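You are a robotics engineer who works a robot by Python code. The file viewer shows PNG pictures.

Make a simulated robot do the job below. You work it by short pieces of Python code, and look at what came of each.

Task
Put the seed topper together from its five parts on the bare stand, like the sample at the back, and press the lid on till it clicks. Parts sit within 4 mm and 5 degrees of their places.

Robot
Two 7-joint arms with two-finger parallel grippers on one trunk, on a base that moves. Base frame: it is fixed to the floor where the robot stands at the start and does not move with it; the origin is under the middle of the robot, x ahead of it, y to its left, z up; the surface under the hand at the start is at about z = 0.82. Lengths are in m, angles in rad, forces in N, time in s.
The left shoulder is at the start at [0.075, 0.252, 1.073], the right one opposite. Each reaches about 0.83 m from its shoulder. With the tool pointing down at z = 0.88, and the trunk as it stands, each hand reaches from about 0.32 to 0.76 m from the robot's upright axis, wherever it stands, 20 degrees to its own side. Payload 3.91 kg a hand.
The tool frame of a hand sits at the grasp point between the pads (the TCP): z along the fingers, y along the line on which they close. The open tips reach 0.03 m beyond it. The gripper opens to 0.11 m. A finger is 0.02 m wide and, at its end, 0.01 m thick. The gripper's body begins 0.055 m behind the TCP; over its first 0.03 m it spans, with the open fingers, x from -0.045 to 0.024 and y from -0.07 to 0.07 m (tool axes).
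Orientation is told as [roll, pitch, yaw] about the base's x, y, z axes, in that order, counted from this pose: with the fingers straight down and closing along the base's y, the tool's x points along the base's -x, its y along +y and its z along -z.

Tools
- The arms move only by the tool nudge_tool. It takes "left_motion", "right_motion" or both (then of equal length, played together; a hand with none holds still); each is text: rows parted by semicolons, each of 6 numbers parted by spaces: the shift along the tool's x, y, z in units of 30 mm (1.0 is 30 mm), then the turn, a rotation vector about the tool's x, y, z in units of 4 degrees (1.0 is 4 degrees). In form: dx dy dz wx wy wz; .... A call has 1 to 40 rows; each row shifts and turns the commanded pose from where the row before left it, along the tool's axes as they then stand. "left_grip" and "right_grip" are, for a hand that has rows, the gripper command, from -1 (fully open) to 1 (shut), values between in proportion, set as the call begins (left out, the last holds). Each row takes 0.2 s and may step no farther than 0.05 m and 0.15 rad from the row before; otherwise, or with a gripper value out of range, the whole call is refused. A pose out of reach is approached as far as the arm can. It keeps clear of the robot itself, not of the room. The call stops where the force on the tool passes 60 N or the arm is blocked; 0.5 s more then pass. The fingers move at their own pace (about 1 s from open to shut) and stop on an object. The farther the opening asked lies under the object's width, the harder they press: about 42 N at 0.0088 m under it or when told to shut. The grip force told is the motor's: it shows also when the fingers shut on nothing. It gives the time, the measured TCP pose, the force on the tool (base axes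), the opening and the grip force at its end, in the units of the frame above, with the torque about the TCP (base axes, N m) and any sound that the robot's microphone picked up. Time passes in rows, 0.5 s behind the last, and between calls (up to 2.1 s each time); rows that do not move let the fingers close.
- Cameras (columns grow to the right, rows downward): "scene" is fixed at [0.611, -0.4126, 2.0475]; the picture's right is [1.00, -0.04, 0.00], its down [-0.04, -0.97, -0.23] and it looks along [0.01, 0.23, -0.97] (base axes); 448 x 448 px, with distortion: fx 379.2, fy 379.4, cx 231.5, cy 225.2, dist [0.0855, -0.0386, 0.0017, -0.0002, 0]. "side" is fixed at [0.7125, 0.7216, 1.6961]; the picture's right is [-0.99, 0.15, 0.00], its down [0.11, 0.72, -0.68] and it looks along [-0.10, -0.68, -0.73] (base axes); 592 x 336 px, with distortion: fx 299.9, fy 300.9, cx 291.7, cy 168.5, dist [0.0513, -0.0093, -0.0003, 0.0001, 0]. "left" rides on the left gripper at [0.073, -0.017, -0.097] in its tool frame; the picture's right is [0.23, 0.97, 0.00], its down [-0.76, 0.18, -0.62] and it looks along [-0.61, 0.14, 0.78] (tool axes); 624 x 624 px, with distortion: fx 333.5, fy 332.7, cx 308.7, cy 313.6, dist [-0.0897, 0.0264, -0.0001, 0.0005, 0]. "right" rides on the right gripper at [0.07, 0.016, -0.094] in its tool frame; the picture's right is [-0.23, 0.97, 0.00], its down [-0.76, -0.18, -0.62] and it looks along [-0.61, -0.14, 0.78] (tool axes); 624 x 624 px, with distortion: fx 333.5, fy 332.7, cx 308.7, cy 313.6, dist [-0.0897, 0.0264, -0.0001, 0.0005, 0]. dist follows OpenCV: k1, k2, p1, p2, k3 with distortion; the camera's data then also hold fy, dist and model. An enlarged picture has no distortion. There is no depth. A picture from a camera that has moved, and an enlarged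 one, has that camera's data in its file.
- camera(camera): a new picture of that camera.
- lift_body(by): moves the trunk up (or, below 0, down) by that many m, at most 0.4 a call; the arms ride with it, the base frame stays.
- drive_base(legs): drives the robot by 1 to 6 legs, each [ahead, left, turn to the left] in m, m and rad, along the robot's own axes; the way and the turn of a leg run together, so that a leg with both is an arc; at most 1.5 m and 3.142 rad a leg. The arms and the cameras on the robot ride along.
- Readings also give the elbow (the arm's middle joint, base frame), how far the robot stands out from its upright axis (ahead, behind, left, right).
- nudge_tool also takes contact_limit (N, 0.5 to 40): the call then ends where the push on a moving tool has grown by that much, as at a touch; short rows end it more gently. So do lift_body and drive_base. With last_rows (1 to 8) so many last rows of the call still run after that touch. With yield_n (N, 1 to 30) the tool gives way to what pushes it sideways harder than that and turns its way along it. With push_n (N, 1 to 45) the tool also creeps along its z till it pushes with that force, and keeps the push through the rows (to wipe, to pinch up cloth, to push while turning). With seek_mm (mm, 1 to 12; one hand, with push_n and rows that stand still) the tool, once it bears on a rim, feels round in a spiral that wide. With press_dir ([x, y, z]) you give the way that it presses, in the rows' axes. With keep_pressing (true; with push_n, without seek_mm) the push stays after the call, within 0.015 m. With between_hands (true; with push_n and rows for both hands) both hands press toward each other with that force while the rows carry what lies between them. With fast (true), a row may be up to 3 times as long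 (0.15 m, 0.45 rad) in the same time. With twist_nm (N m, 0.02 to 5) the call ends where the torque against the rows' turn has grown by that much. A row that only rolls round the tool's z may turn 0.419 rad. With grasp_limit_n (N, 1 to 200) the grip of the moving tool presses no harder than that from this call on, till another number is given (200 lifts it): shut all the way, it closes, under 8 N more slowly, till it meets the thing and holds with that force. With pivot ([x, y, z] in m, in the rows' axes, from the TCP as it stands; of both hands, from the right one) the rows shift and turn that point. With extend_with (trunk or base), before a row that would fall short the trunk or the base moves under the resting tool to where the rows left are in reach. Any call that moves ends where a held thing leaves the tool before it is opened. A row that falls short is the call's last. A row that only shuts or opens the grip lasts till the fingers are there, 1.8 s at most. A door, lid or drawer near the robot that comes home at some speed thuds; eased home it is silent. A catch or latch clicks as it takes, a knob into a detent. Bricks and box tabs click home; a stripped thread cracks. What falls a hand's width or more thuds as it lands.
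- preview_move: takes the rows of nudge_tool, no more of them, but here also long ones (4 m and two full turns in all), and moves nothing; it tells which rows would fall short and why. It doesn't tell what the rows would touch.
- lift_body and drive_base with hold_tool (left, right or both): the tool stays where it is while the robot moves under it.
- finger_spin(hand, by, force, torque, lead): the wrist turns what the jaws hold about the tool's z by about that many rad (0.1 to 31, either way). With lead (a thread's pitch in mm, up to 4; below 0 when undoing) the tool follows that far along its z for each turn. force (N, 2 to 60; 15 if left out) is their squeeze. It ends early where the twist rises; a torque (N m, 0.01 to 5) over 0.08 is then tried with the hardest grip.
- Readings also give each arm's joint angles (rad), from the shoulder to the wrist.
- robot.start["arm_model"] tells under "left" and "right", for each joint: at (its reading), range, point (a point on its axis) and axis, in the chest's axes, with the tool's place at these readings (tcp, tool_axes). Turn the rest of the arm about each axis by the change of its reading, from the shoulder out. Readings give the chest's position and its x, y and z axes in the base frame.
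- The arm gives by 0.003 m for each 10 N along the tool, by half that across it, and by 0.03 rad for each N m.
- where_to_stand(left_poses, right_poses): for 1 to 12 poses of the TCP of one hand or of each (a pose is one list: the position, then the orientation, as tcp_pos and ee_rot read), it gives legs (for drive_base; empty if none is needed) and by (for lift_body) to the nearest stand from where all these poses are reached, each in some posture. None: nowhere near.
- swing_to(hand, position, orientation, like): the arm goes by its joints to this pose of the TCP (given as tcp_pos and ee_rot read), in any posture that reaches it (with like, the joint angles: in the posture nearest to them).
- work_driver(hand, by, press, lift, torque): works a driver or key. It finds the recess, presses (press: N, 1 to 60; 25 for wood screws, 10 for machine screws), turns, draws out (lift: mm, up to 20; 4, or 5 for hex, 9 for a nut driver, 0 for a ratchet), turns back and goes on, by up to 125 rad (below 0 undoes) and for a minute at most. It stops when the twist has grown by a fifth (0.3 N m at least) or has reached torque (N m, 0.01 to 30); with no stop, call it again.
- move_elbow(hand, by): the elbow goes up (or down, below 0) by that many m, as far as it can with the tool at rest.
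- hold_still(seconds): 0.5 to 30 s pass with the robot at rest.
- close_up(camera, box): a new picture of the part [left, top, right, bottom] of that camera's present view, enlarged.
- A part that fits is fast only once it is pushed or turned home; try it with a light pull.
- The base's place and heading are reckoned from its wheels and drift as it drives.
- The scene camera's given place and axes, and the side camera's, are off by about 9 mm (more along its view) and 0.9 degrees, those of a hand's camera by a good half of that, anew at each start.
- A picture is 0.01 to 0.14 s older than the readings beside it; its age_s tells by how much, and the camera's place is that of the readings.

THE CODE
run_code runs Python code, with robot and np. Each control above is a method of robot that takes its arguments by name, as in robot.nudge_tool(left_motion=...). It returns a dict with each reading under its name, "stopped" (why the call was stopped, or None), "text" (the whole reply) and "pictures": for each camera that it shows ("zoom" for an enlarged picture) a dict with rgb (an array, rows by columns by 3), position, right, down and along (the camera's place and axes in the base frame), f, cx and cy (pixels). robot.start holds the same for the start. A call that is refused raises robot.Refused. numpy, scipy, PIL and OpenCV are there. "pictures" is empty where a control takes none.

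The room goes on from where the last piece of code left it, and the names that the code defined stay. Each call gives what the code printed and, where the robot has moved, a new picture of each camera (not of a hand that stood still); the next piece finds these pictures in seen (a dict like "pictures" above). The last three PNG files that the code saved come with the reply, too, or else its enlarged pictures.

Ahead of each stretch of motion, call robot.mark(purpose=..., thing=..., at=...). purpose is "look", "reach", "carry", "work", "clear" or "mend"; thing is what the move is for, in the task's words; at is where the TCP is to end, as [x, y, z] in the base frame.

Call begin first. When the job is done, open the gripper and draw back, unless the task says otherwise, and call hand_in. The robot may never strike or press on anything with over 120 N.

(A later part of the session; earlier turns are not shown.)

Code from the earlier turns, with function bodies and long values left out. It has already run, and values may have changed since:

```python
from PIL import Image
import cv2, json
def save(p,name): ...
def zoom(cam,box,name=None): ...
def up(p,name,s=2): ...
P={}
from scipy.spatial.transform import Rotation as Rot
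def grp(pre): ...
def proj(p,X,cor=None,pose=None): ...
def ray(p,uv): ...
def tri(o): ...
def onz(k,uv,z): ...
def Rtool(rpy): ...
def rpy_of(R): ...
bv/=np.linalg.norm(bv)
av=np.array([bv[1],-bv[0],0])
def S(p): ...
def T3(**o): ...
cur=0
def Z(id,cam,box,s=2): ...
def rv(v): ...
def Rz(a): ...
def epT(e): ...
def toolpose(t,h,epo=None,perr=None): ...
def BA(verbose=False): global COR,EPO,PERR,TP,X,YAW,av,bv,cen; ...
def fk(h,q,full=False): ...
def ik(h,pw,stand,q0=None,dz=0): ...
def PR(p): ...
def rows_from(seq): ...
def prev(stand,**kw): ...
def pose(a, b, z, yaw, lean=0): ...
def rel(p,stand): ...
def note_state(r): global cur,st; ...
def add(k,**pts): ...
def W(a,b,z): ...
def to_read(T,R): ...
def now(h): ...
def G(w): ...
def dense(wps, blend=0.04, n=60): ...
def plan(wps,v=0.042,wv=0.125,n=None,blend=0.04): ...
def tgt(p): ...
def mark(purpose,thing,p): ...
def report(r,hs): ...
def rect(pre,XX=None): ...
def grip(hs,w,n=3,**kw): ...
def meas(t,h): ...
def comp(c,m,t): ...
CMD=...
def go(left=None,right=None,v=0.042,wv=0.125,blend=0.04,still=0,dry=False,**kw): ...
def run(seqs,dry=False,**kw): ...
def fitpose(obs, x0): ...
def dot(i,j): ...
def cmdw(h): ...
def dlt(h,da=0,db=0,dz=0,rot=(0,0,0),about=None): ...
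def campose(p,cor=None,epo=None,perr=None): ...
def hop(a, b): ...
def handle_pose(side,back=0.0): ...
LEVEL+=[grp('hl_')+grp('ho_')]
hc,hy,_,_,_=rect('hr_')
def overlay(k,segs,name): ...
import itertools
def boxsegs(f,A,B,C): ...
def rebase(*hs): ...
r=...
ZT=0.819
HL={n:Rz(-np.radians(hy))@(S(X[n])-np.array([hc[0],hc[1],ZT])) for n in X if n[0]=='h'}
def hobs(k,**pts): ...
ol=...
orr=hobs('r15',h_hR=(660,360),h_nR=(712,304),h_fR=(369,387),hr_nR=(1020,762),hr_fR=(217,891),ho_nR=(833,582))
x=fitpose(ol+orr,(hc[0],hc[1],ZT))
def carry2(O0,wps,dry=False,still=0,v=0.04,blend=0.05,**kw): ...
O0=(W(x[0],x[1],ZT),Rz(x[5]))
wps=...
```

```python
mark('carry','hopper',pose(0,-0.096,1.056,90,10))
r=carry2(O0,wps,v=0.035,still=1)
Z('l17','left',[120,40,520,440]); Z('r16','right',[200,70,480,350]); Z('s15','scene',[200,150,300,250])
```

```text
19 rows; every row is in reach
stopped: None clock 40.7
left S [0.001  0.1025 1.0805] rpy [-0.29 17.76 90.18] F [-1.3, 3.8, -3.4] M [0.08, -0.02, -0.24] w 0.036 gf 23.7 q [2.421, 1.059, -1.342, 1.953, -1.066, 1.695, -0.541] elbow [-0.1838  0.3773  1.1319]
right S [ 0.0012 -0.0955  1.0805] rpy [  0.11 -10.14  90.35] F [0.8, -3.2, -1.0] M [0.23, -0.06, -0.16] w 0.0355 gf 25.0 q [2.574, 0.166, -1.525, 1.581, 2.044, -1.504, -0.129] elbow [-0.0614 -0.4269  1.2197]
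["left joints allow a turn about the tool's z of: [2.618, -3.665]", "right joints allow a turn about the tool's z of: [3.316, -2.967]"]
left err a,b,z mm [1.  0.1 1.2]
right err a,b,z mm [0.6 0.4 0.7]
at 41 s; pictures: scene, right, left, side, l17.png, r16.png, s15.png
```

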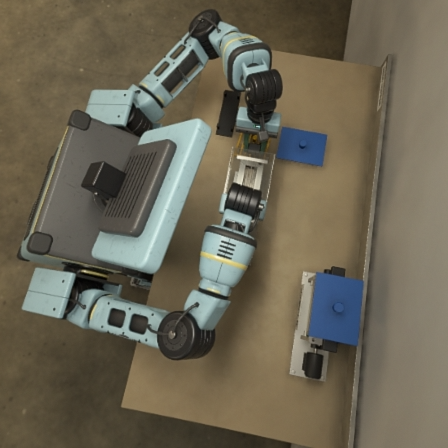

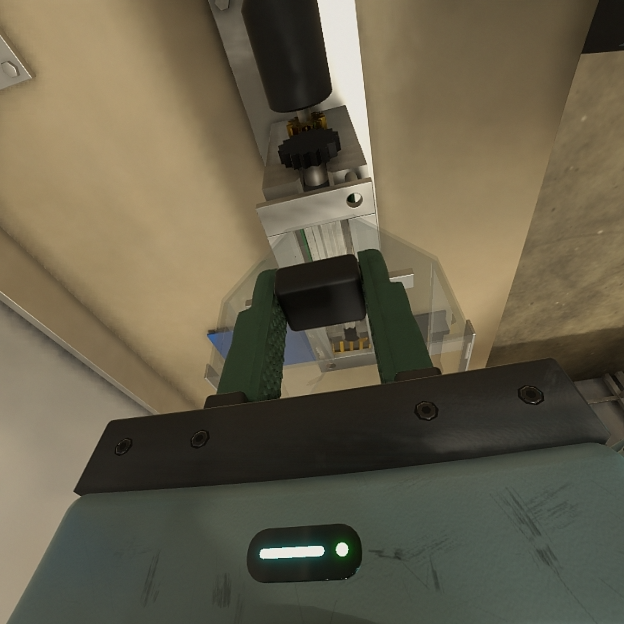

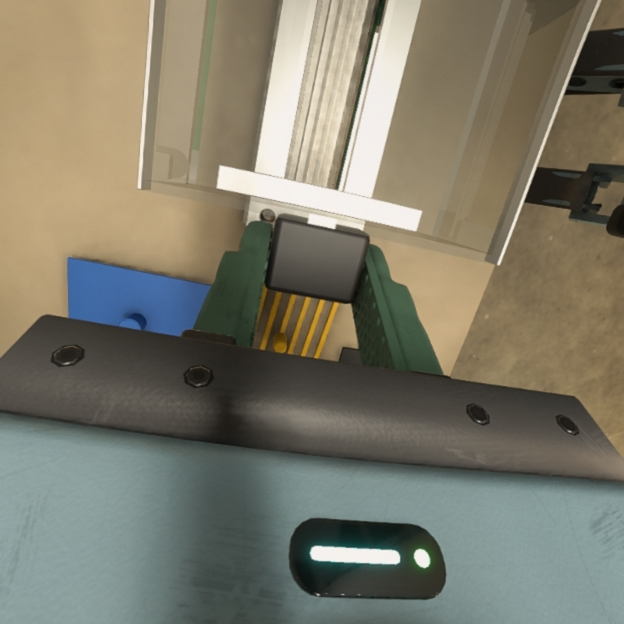

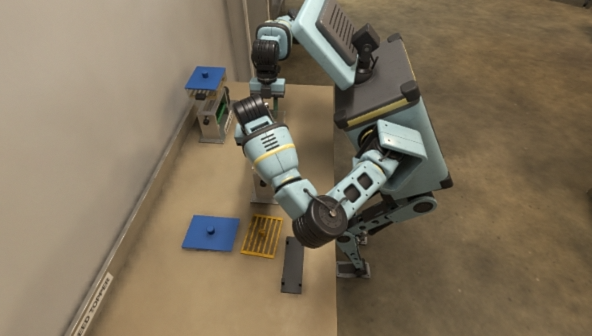

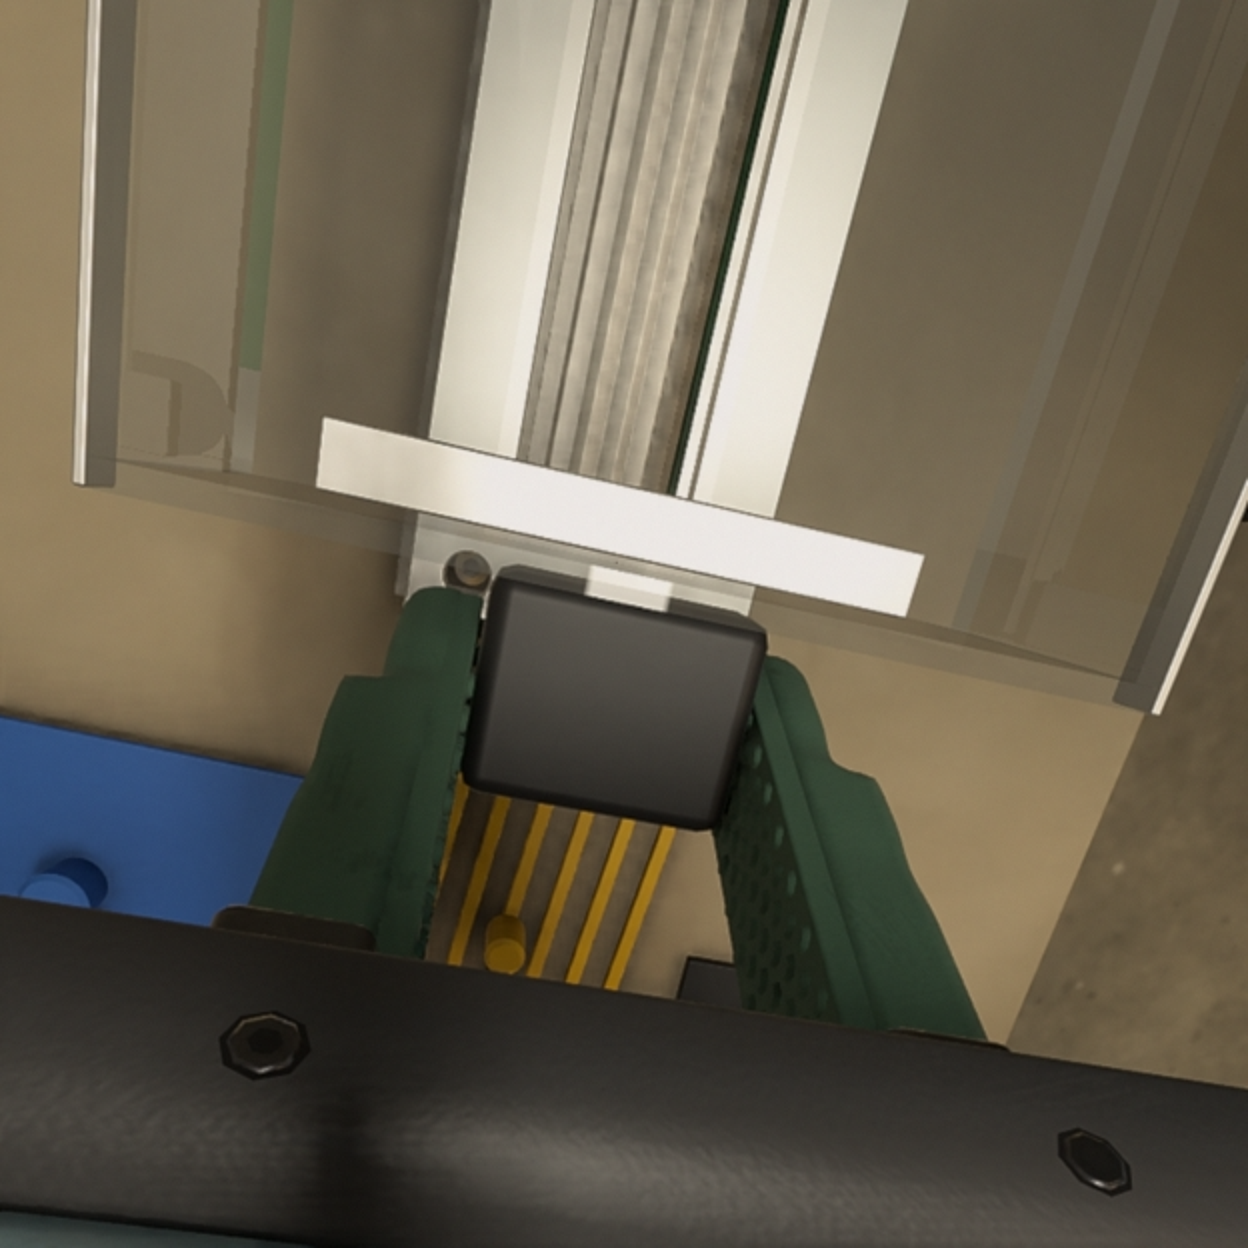

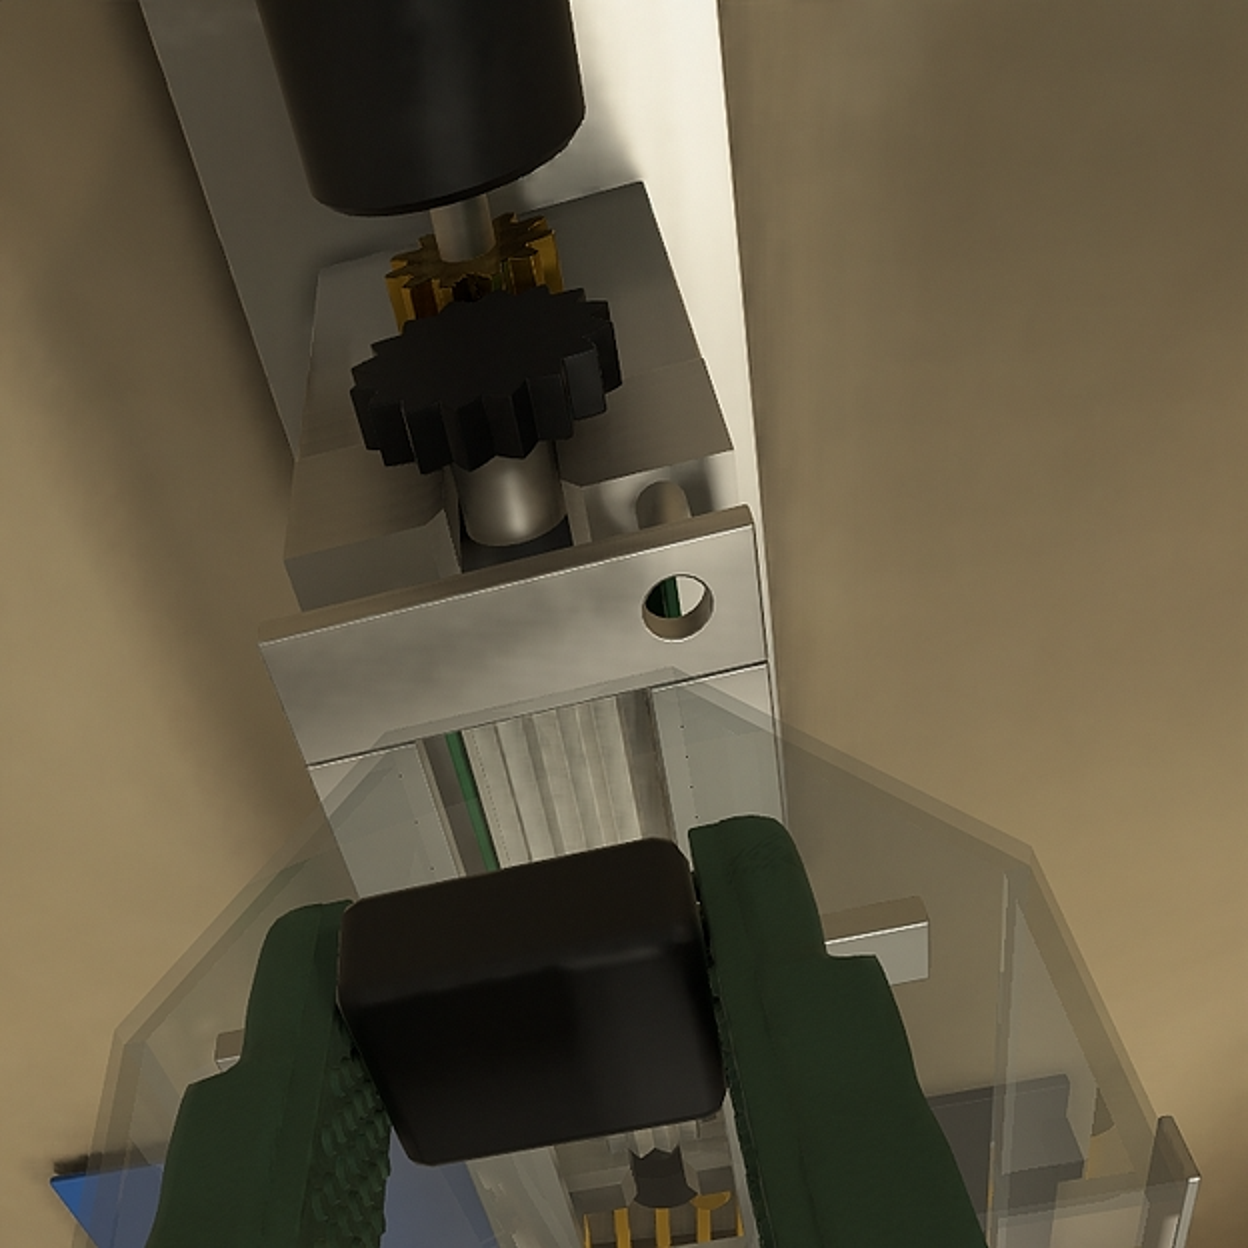

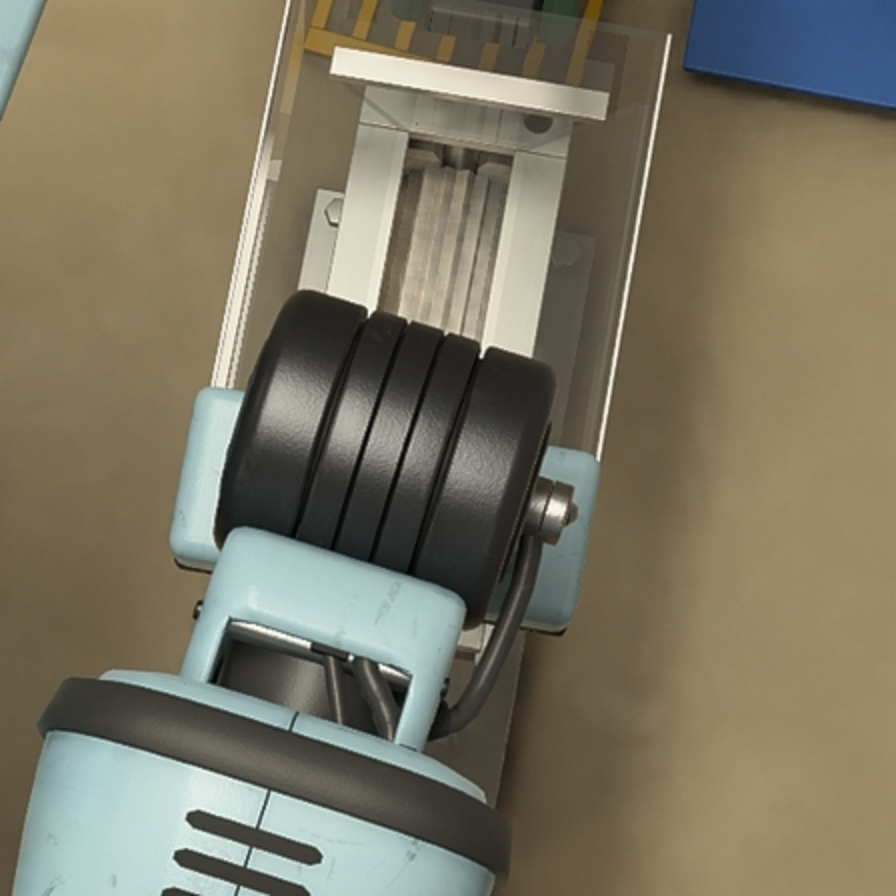

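```python
Z('l18','left',[215,165,319,269])
for k,n,uv in(('r16','u_nR',(732,450)),('r16','u_fR',(284,562)),('l17','pinL',(470,570)),('l17','g_k',(505,960))): print(k,n,proj(P[k],X[n])-uv, S(onz(k,uv,X[n][2]))-S(X[n]))
ol=hobs('l17',hl_fL=(323,417),hl_nL=(924,555),ho_fL=(316,486),ho_nL=(906,616),h_hL=(466,571),hr_fL=(77,483),hr_nL=(1158,714))
orr=hobs('r16',h_hR=(678,607),h_nR=(752,525),h_fR=(259,645),hr_nR=(1197,1180),ho_nR=(927,922))
os_=hobs('s15',ho_nL=(334,47),hl_nL=(331,73),ho_fL=(608,94),hl_fL=(605,121),hr_fL=(670,34),h_hL=(538,123))
for o in(ol,orr,ol+orr+os_):
    x=fitpose(o,(0,0,0.98))
    print('  holes-pins',[(x[:3]+rv(x[3:])@HL[a]-S(X[b])) for a,b in(('h_hL','pinL'),('h_hR','pinR'))])
```

```text
r16 u_nR [ 0.4761 -7.4447] [0.0002 0.0011 0.    ]
r16 u_fR [ 0.8342 -9.9217] [0.0007 0.0016 0.    ]
l17 pinL [6.2815 1.9907] [ 0.0014 -0.0001  0.    ]
l17 g_k [3.4657 0.8211] [ 0.0014 -0.0001  0.    ]
fit [ 0.0019 -0.0006  0.9807] [ 0.31 -0.33  0.2 ] res [ 0.2 -1.2  1.6 -0.4 -0.8 -0.2  0.3 -1.3 -0.5  2.2  0.4  0.4 -1.1  0.8]
  holes-pins [array([ 0.0017, -0.0007,  0.0167]), array([ 0.002 , -0.001 ,  0.0157])]
fit [0.001  0.0012 0.9793] [ 0.21 -0.3   0.22] res [-0.8  0.2  1.  -0.  -0.5  0.1 -0.6 -0.1  1.  -0.1]
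  holes-pins [array([0.0008, 0.0012, 0.0151]), array([0.0012, 0.0008, 0.0145])]
fit [ 0.0013 -0.0002  0.9808] [ 0.44 -0.05  0.11] res [ 1.2  0.4  3.3  2.1  0.   1.3  1.9  1.3  1.2  4.5 -0.4  0.7  0.8  3.7 -1.9 -4.   0.8 -5.1 -5.4 -5.5  1.3  1.8  0.5 -1.7  4.5 -1.   2.1 -1.3  5.  -0.6  3.2
 -1.4  3.9  0.4  3.8 -1.9]
  holes-pins [array([ 0.0012, -0.0004,  0.0169]), array([ 0.0013, -0.0006,  0.0158])]
at 41 s; pictures: l18.png
```

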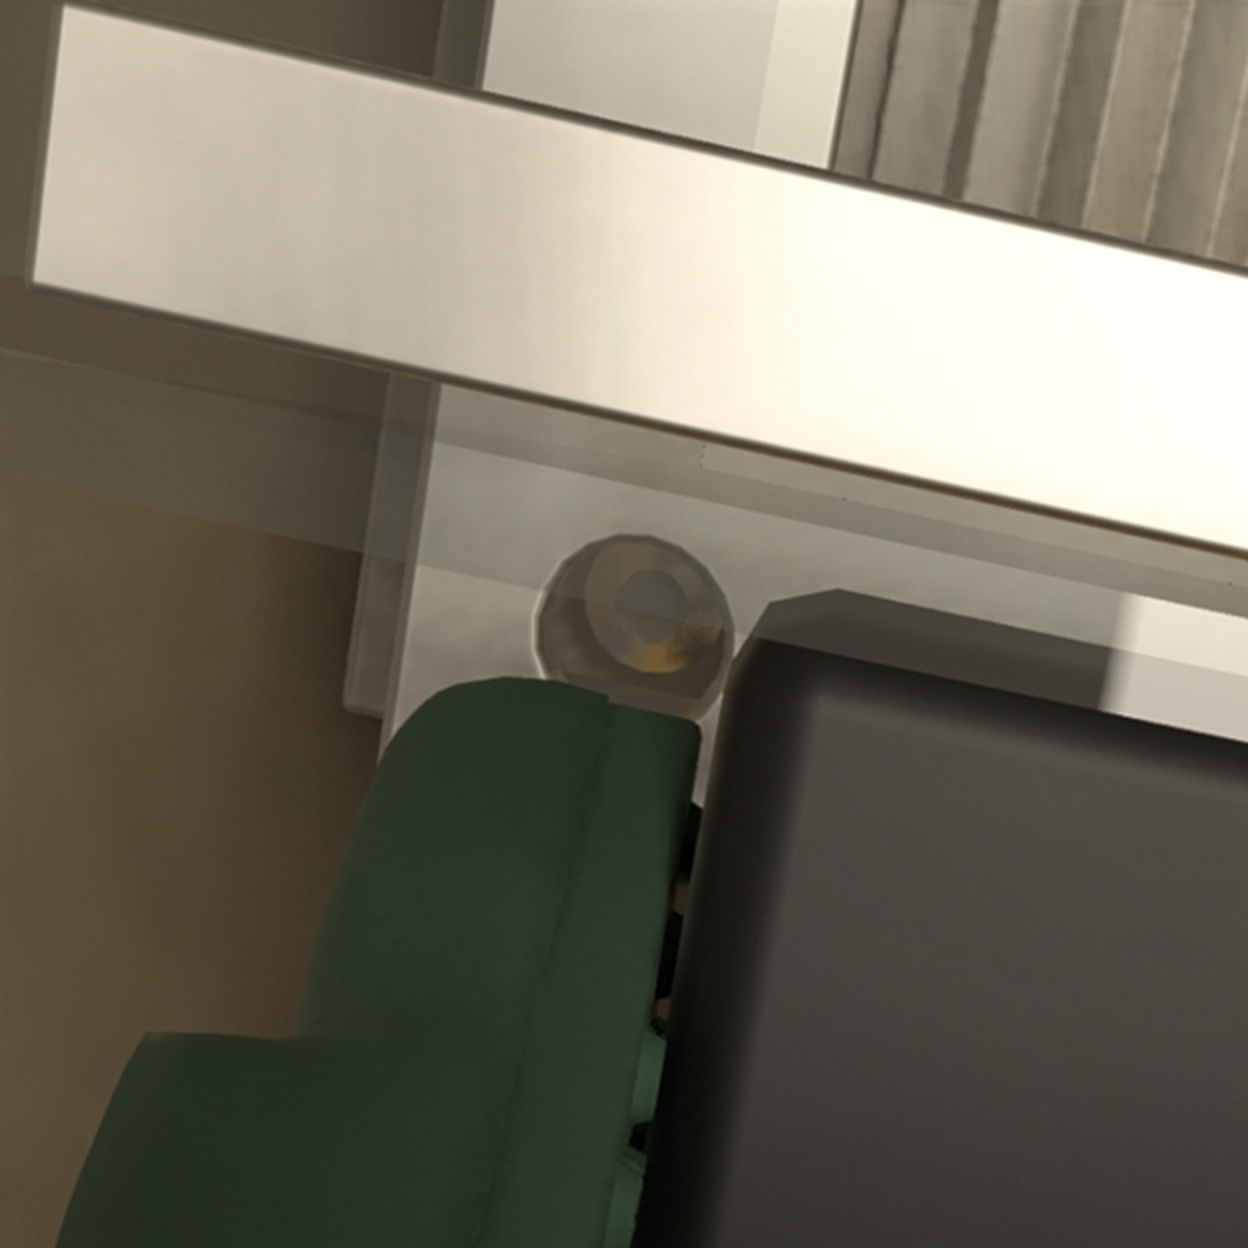

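```python
O0=(W(0,0,0.98),np.eye(3))
mark('carry','hopper',dlt('right',-0.0006,0.0005,-0.0264))
r=carry2(O0,[(W(-0.0006,0.0005,0.975),np.eye(3)),(W(-0.0006,0.0005,0.98-0.0264),np.eye(3))],v=0.008,blend=0.002,contact_limit=7)
Z('l19','left',[120,40,520,440]); Z('r17','right',[200,70,480,350]); Z('s16','scene',[200,145,300,245])
```

```text
6 rows; every row is in reach
stopped: None clock 42.2
left S [-0.0009  0.1024  1.0551] rpy [-0.34 18.05 90.24] F [0.7, 1.1, 1.2] M [-0.09, -0.14, -0.15] w 0.036 gf 23.2 q [2.368, 1.087, -1.353, 1.998, -1.103, 1.646, -0.552] elbow [-0.1904  0.3838  1.1235]
right S [ 0.0007 -0.0951  1.0561] rpy [ 0.17 -9.97 90.18] F [1.7, -0.2, 2.7] M [-0.15, 0.1, -0.35] w 0.0355 gf 25.0 q [2.538, 0.173, -1.545, 1.623, 2.005, -1.471, -0.108] elbow [-0.0581 -0.4253  1.2091]
["left joints allow a turn about the tool's z of: [2.443, -3.665]", "right joints allow a turn about the tool's z of: [3.316, -2.967]"]
left err a,b,z mm [-0.2 -0.4  2.2]
right err a,b,z mm [0.7 0.2 2.7]
at 42 s; pictures: scene, right, left, side, l19.png, r17.png, s16.png
```

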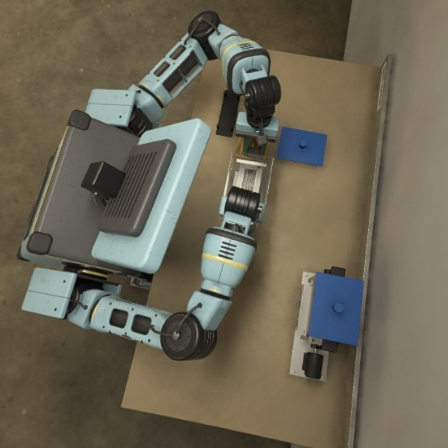

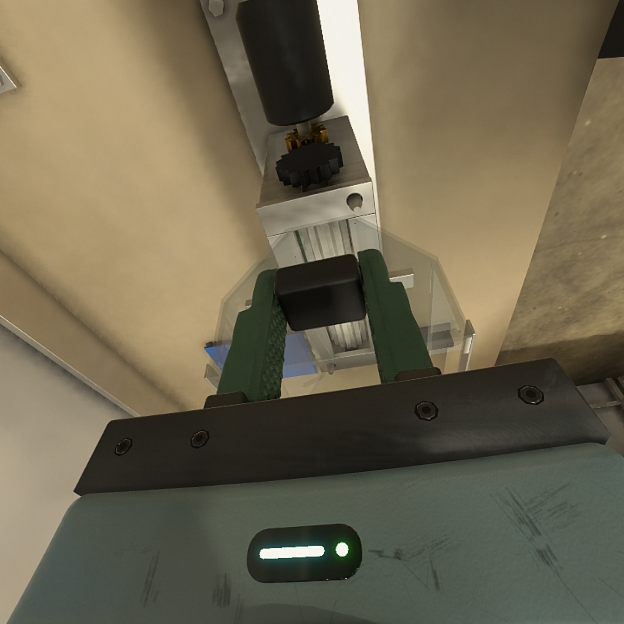

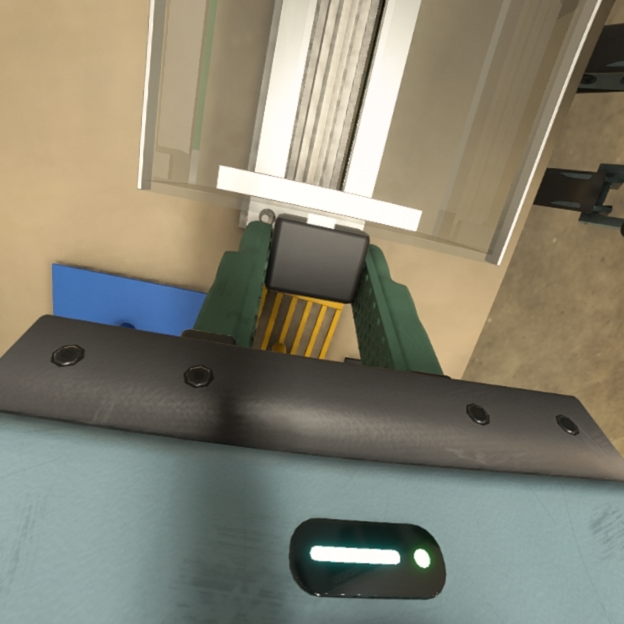

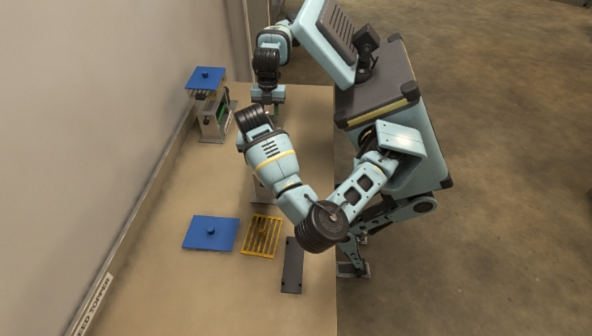

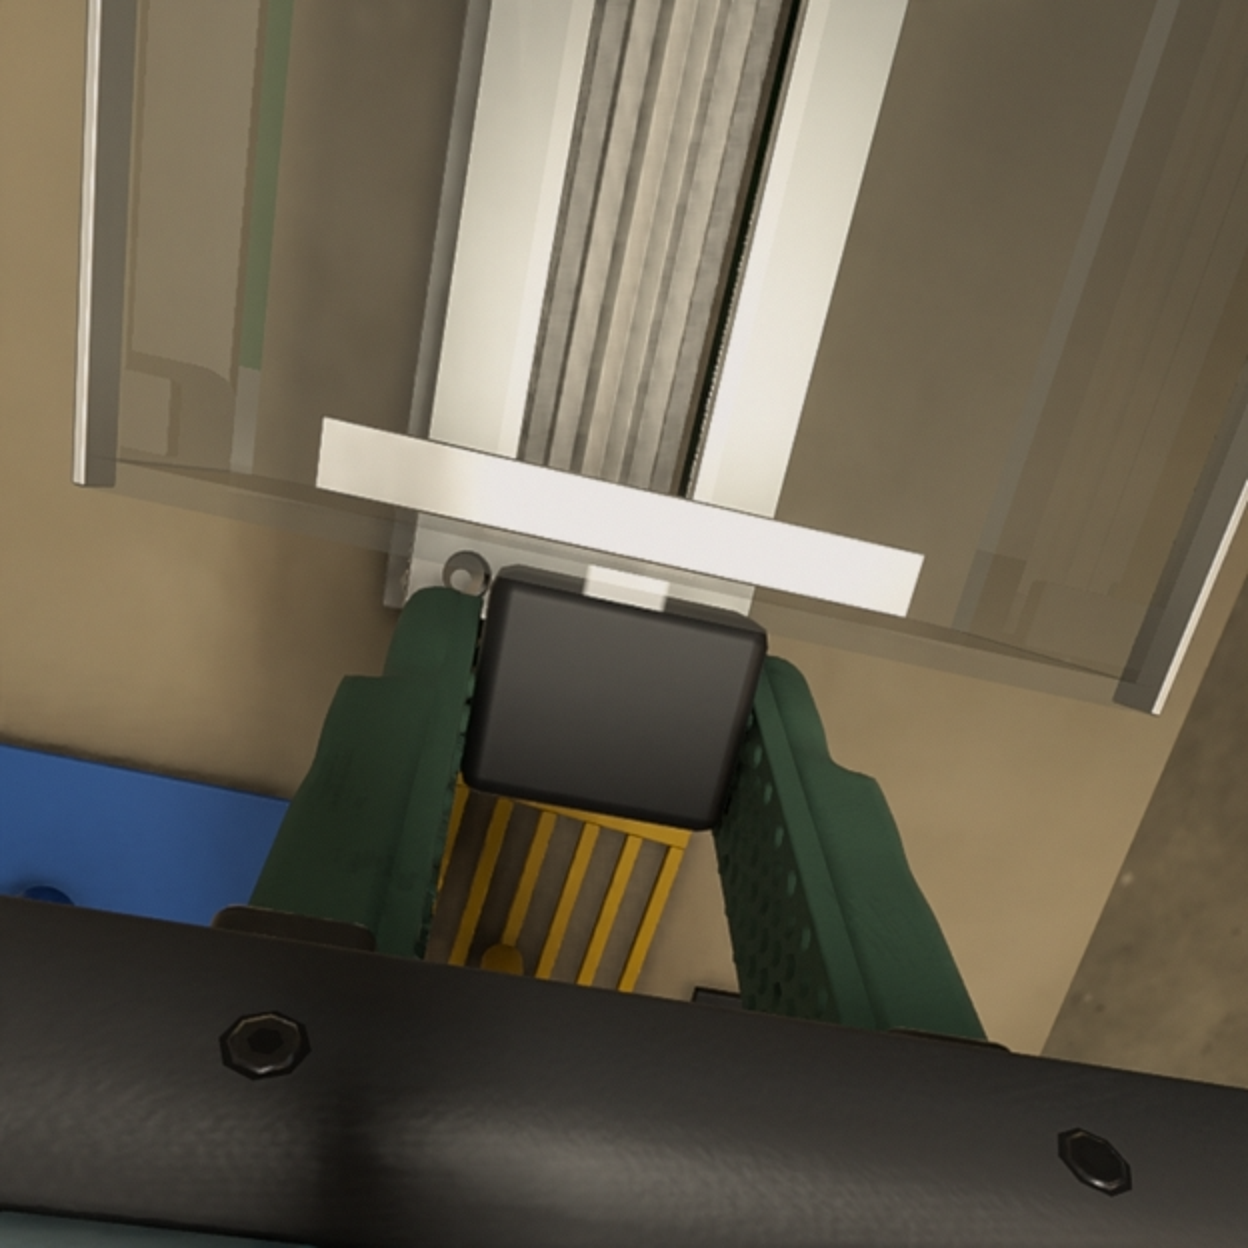

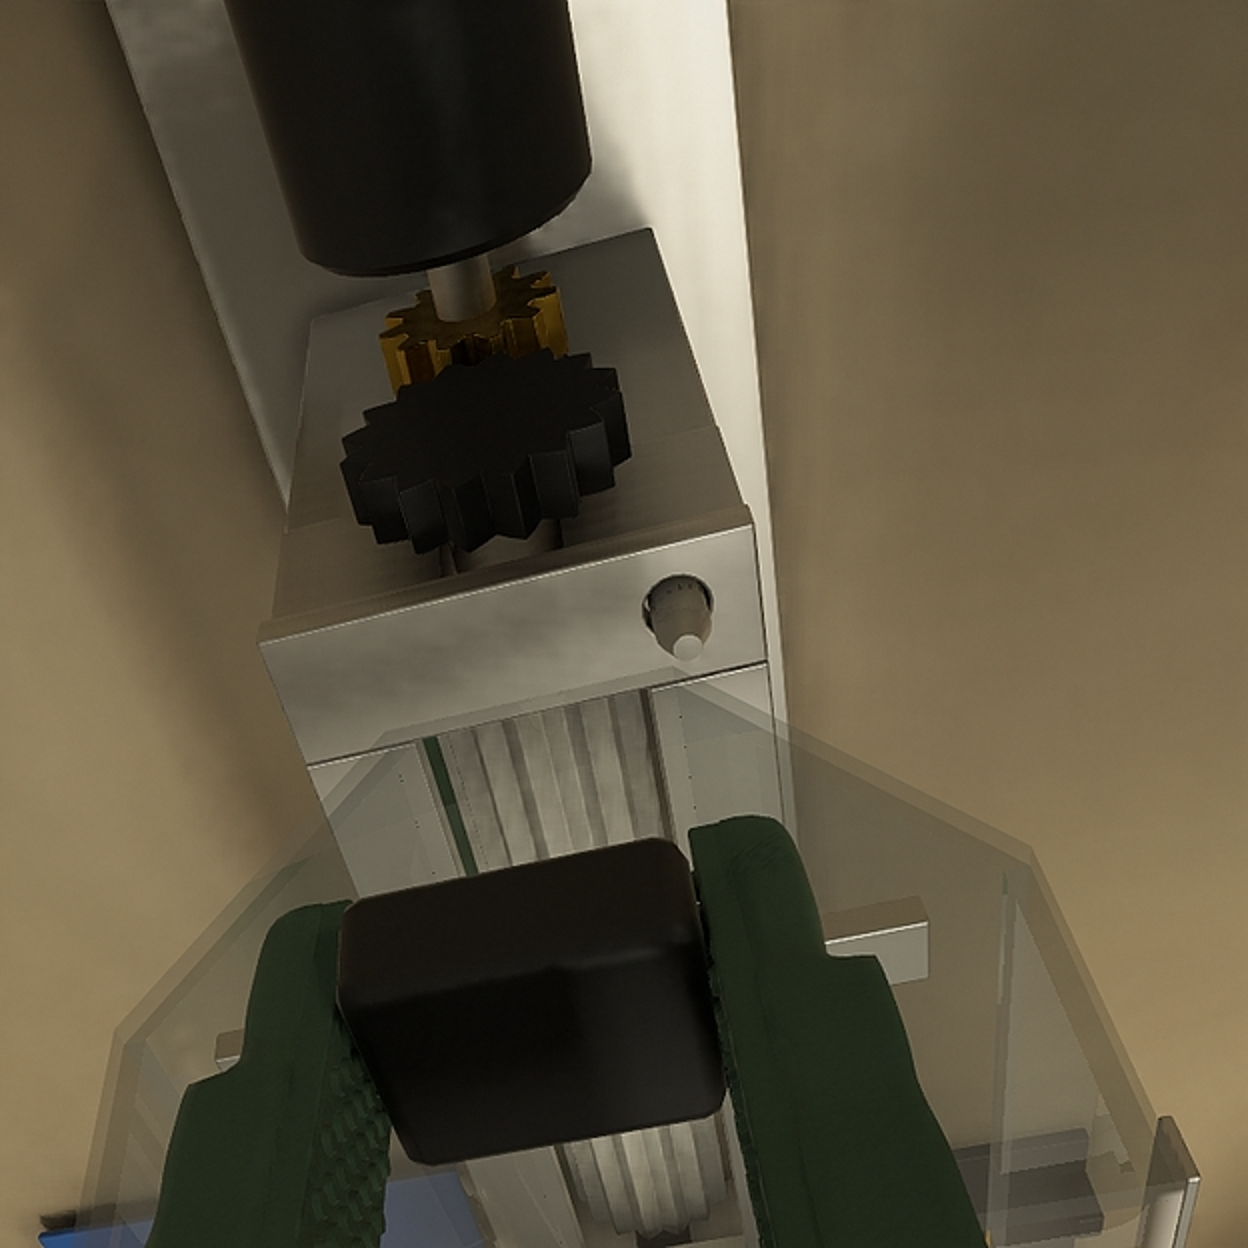

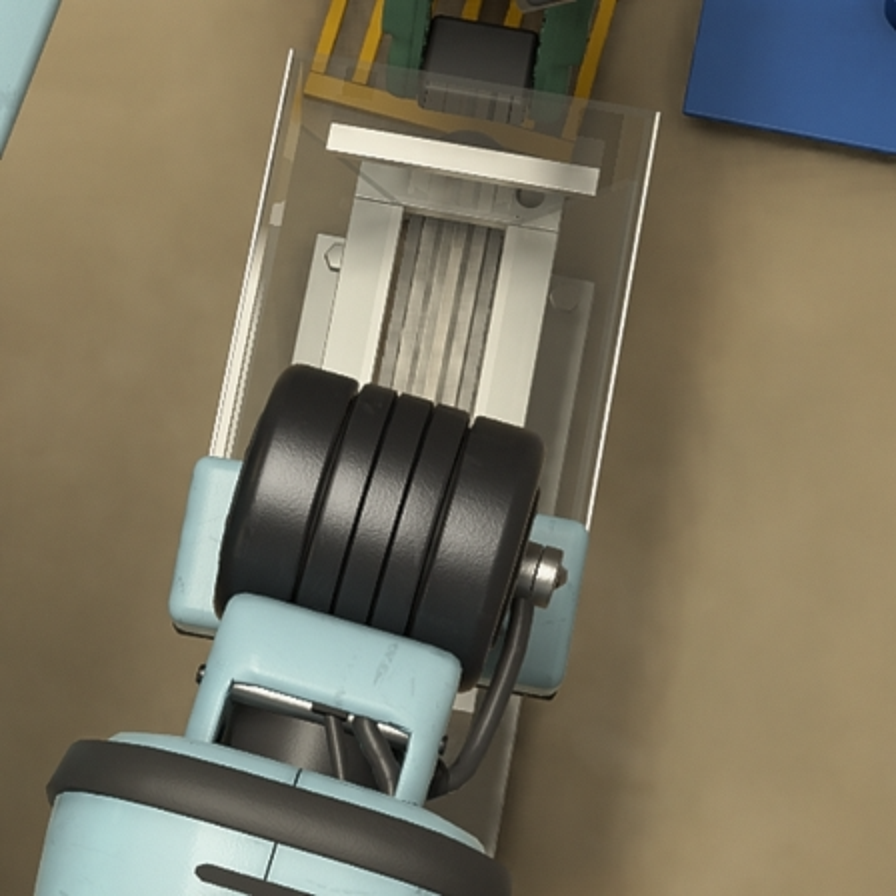

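```python
for k,h,sx,uv in(('l18','left',1,(702,725)),('r17','right',1,(688,828))):
    t=P[k]['t']; T,R=toolpose(t,h); C,d=ray(P[k],uv); C=R.T@(C-T); d=R.T@d; print(k,C+d*(sx*0.0097-C[0])/d[0])
gc,gy,_,gl,gw=rect('g_'); print(gc,gy,gl,gw,S(X['g_k']))
pgg=pose(gc[0]+0.0005,gc[1]-0.0005,0.8625,90+gy)
wl=[CMD['left'],tgt(pose(gc[0],gc[1],1.06,90+gy)),tgt(pgg)]
wr=[CMD['right'],tgt(pose(0,-0.16,1.08,90,13)),tgt(pose(0,-0.27,1.15,90,20))]
n=len(plan(wl,v=0.036,blend=0.06))-1
sl=plan(wl,v=0.036,n=n,blend=0.06); sr=plan(wr,n=n)
mark('reach','yellow grate (right hand: lets go of the hopper and clears)',pgg)
r=run({'left':[sl[0]]*2+sl,'right':[sr[0]]*2+sr},left_grip=G(0.056),right_grip=-1)
Z('l20','left',[40,0,624,584]); Z('r18','right',[190,170,450,430]); Z('s17','scene',[200,140,300,240])
```

```text
l18 [ 0.0097 -0.0188  0.0299]
r17 [0.0097 0.0186 0.0302]
[-0.0105  0.2415  0.8247] -5.464519741662547 0.14915222950268278 0.10732595205386024 [-0.0104  0.2414  0.8501]
13 rows; every row is in reach
stopped: None clock 46.3
left S [-0.012   0.2402  0.8615] rpy [-0.06  0.   84.74] F [0.0, -0.2, -0.2] M [0.01, 0.03, -0.03] w 0.0559 gf 0.0 q [2.049, 1.363, -1.559, 2.084, -1.613, 1.527, -0.937] elbow [-0.2664  0.4226  1.0658]
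right S [-0.0018 -0.2699  1.1507] rpy [  0.11 -20.11  90.01] F [-1.1, 0.2, 0.7] M [0.01, 0.02, 0.0] w 0.1099 gf 0.1 q [2.578, 0.686, -1.361, 1.792, 2.171, -1.62, -0.311] elbow [-0.1164 -0.5862  1.2014]
["left joints allow a turn about the tool's z of: [1.92, -3.84]", "right joints allow a turn about the tool's z of: [3.491, -2.793]"]
left err a,b,z mm [-2.  -0.8 -1. ]
right err a,b,z mm [-1.8  0.1  0.7]
at 46 s; pictures: scene, right, left, side, l20.png, r18.png, s17.png
```

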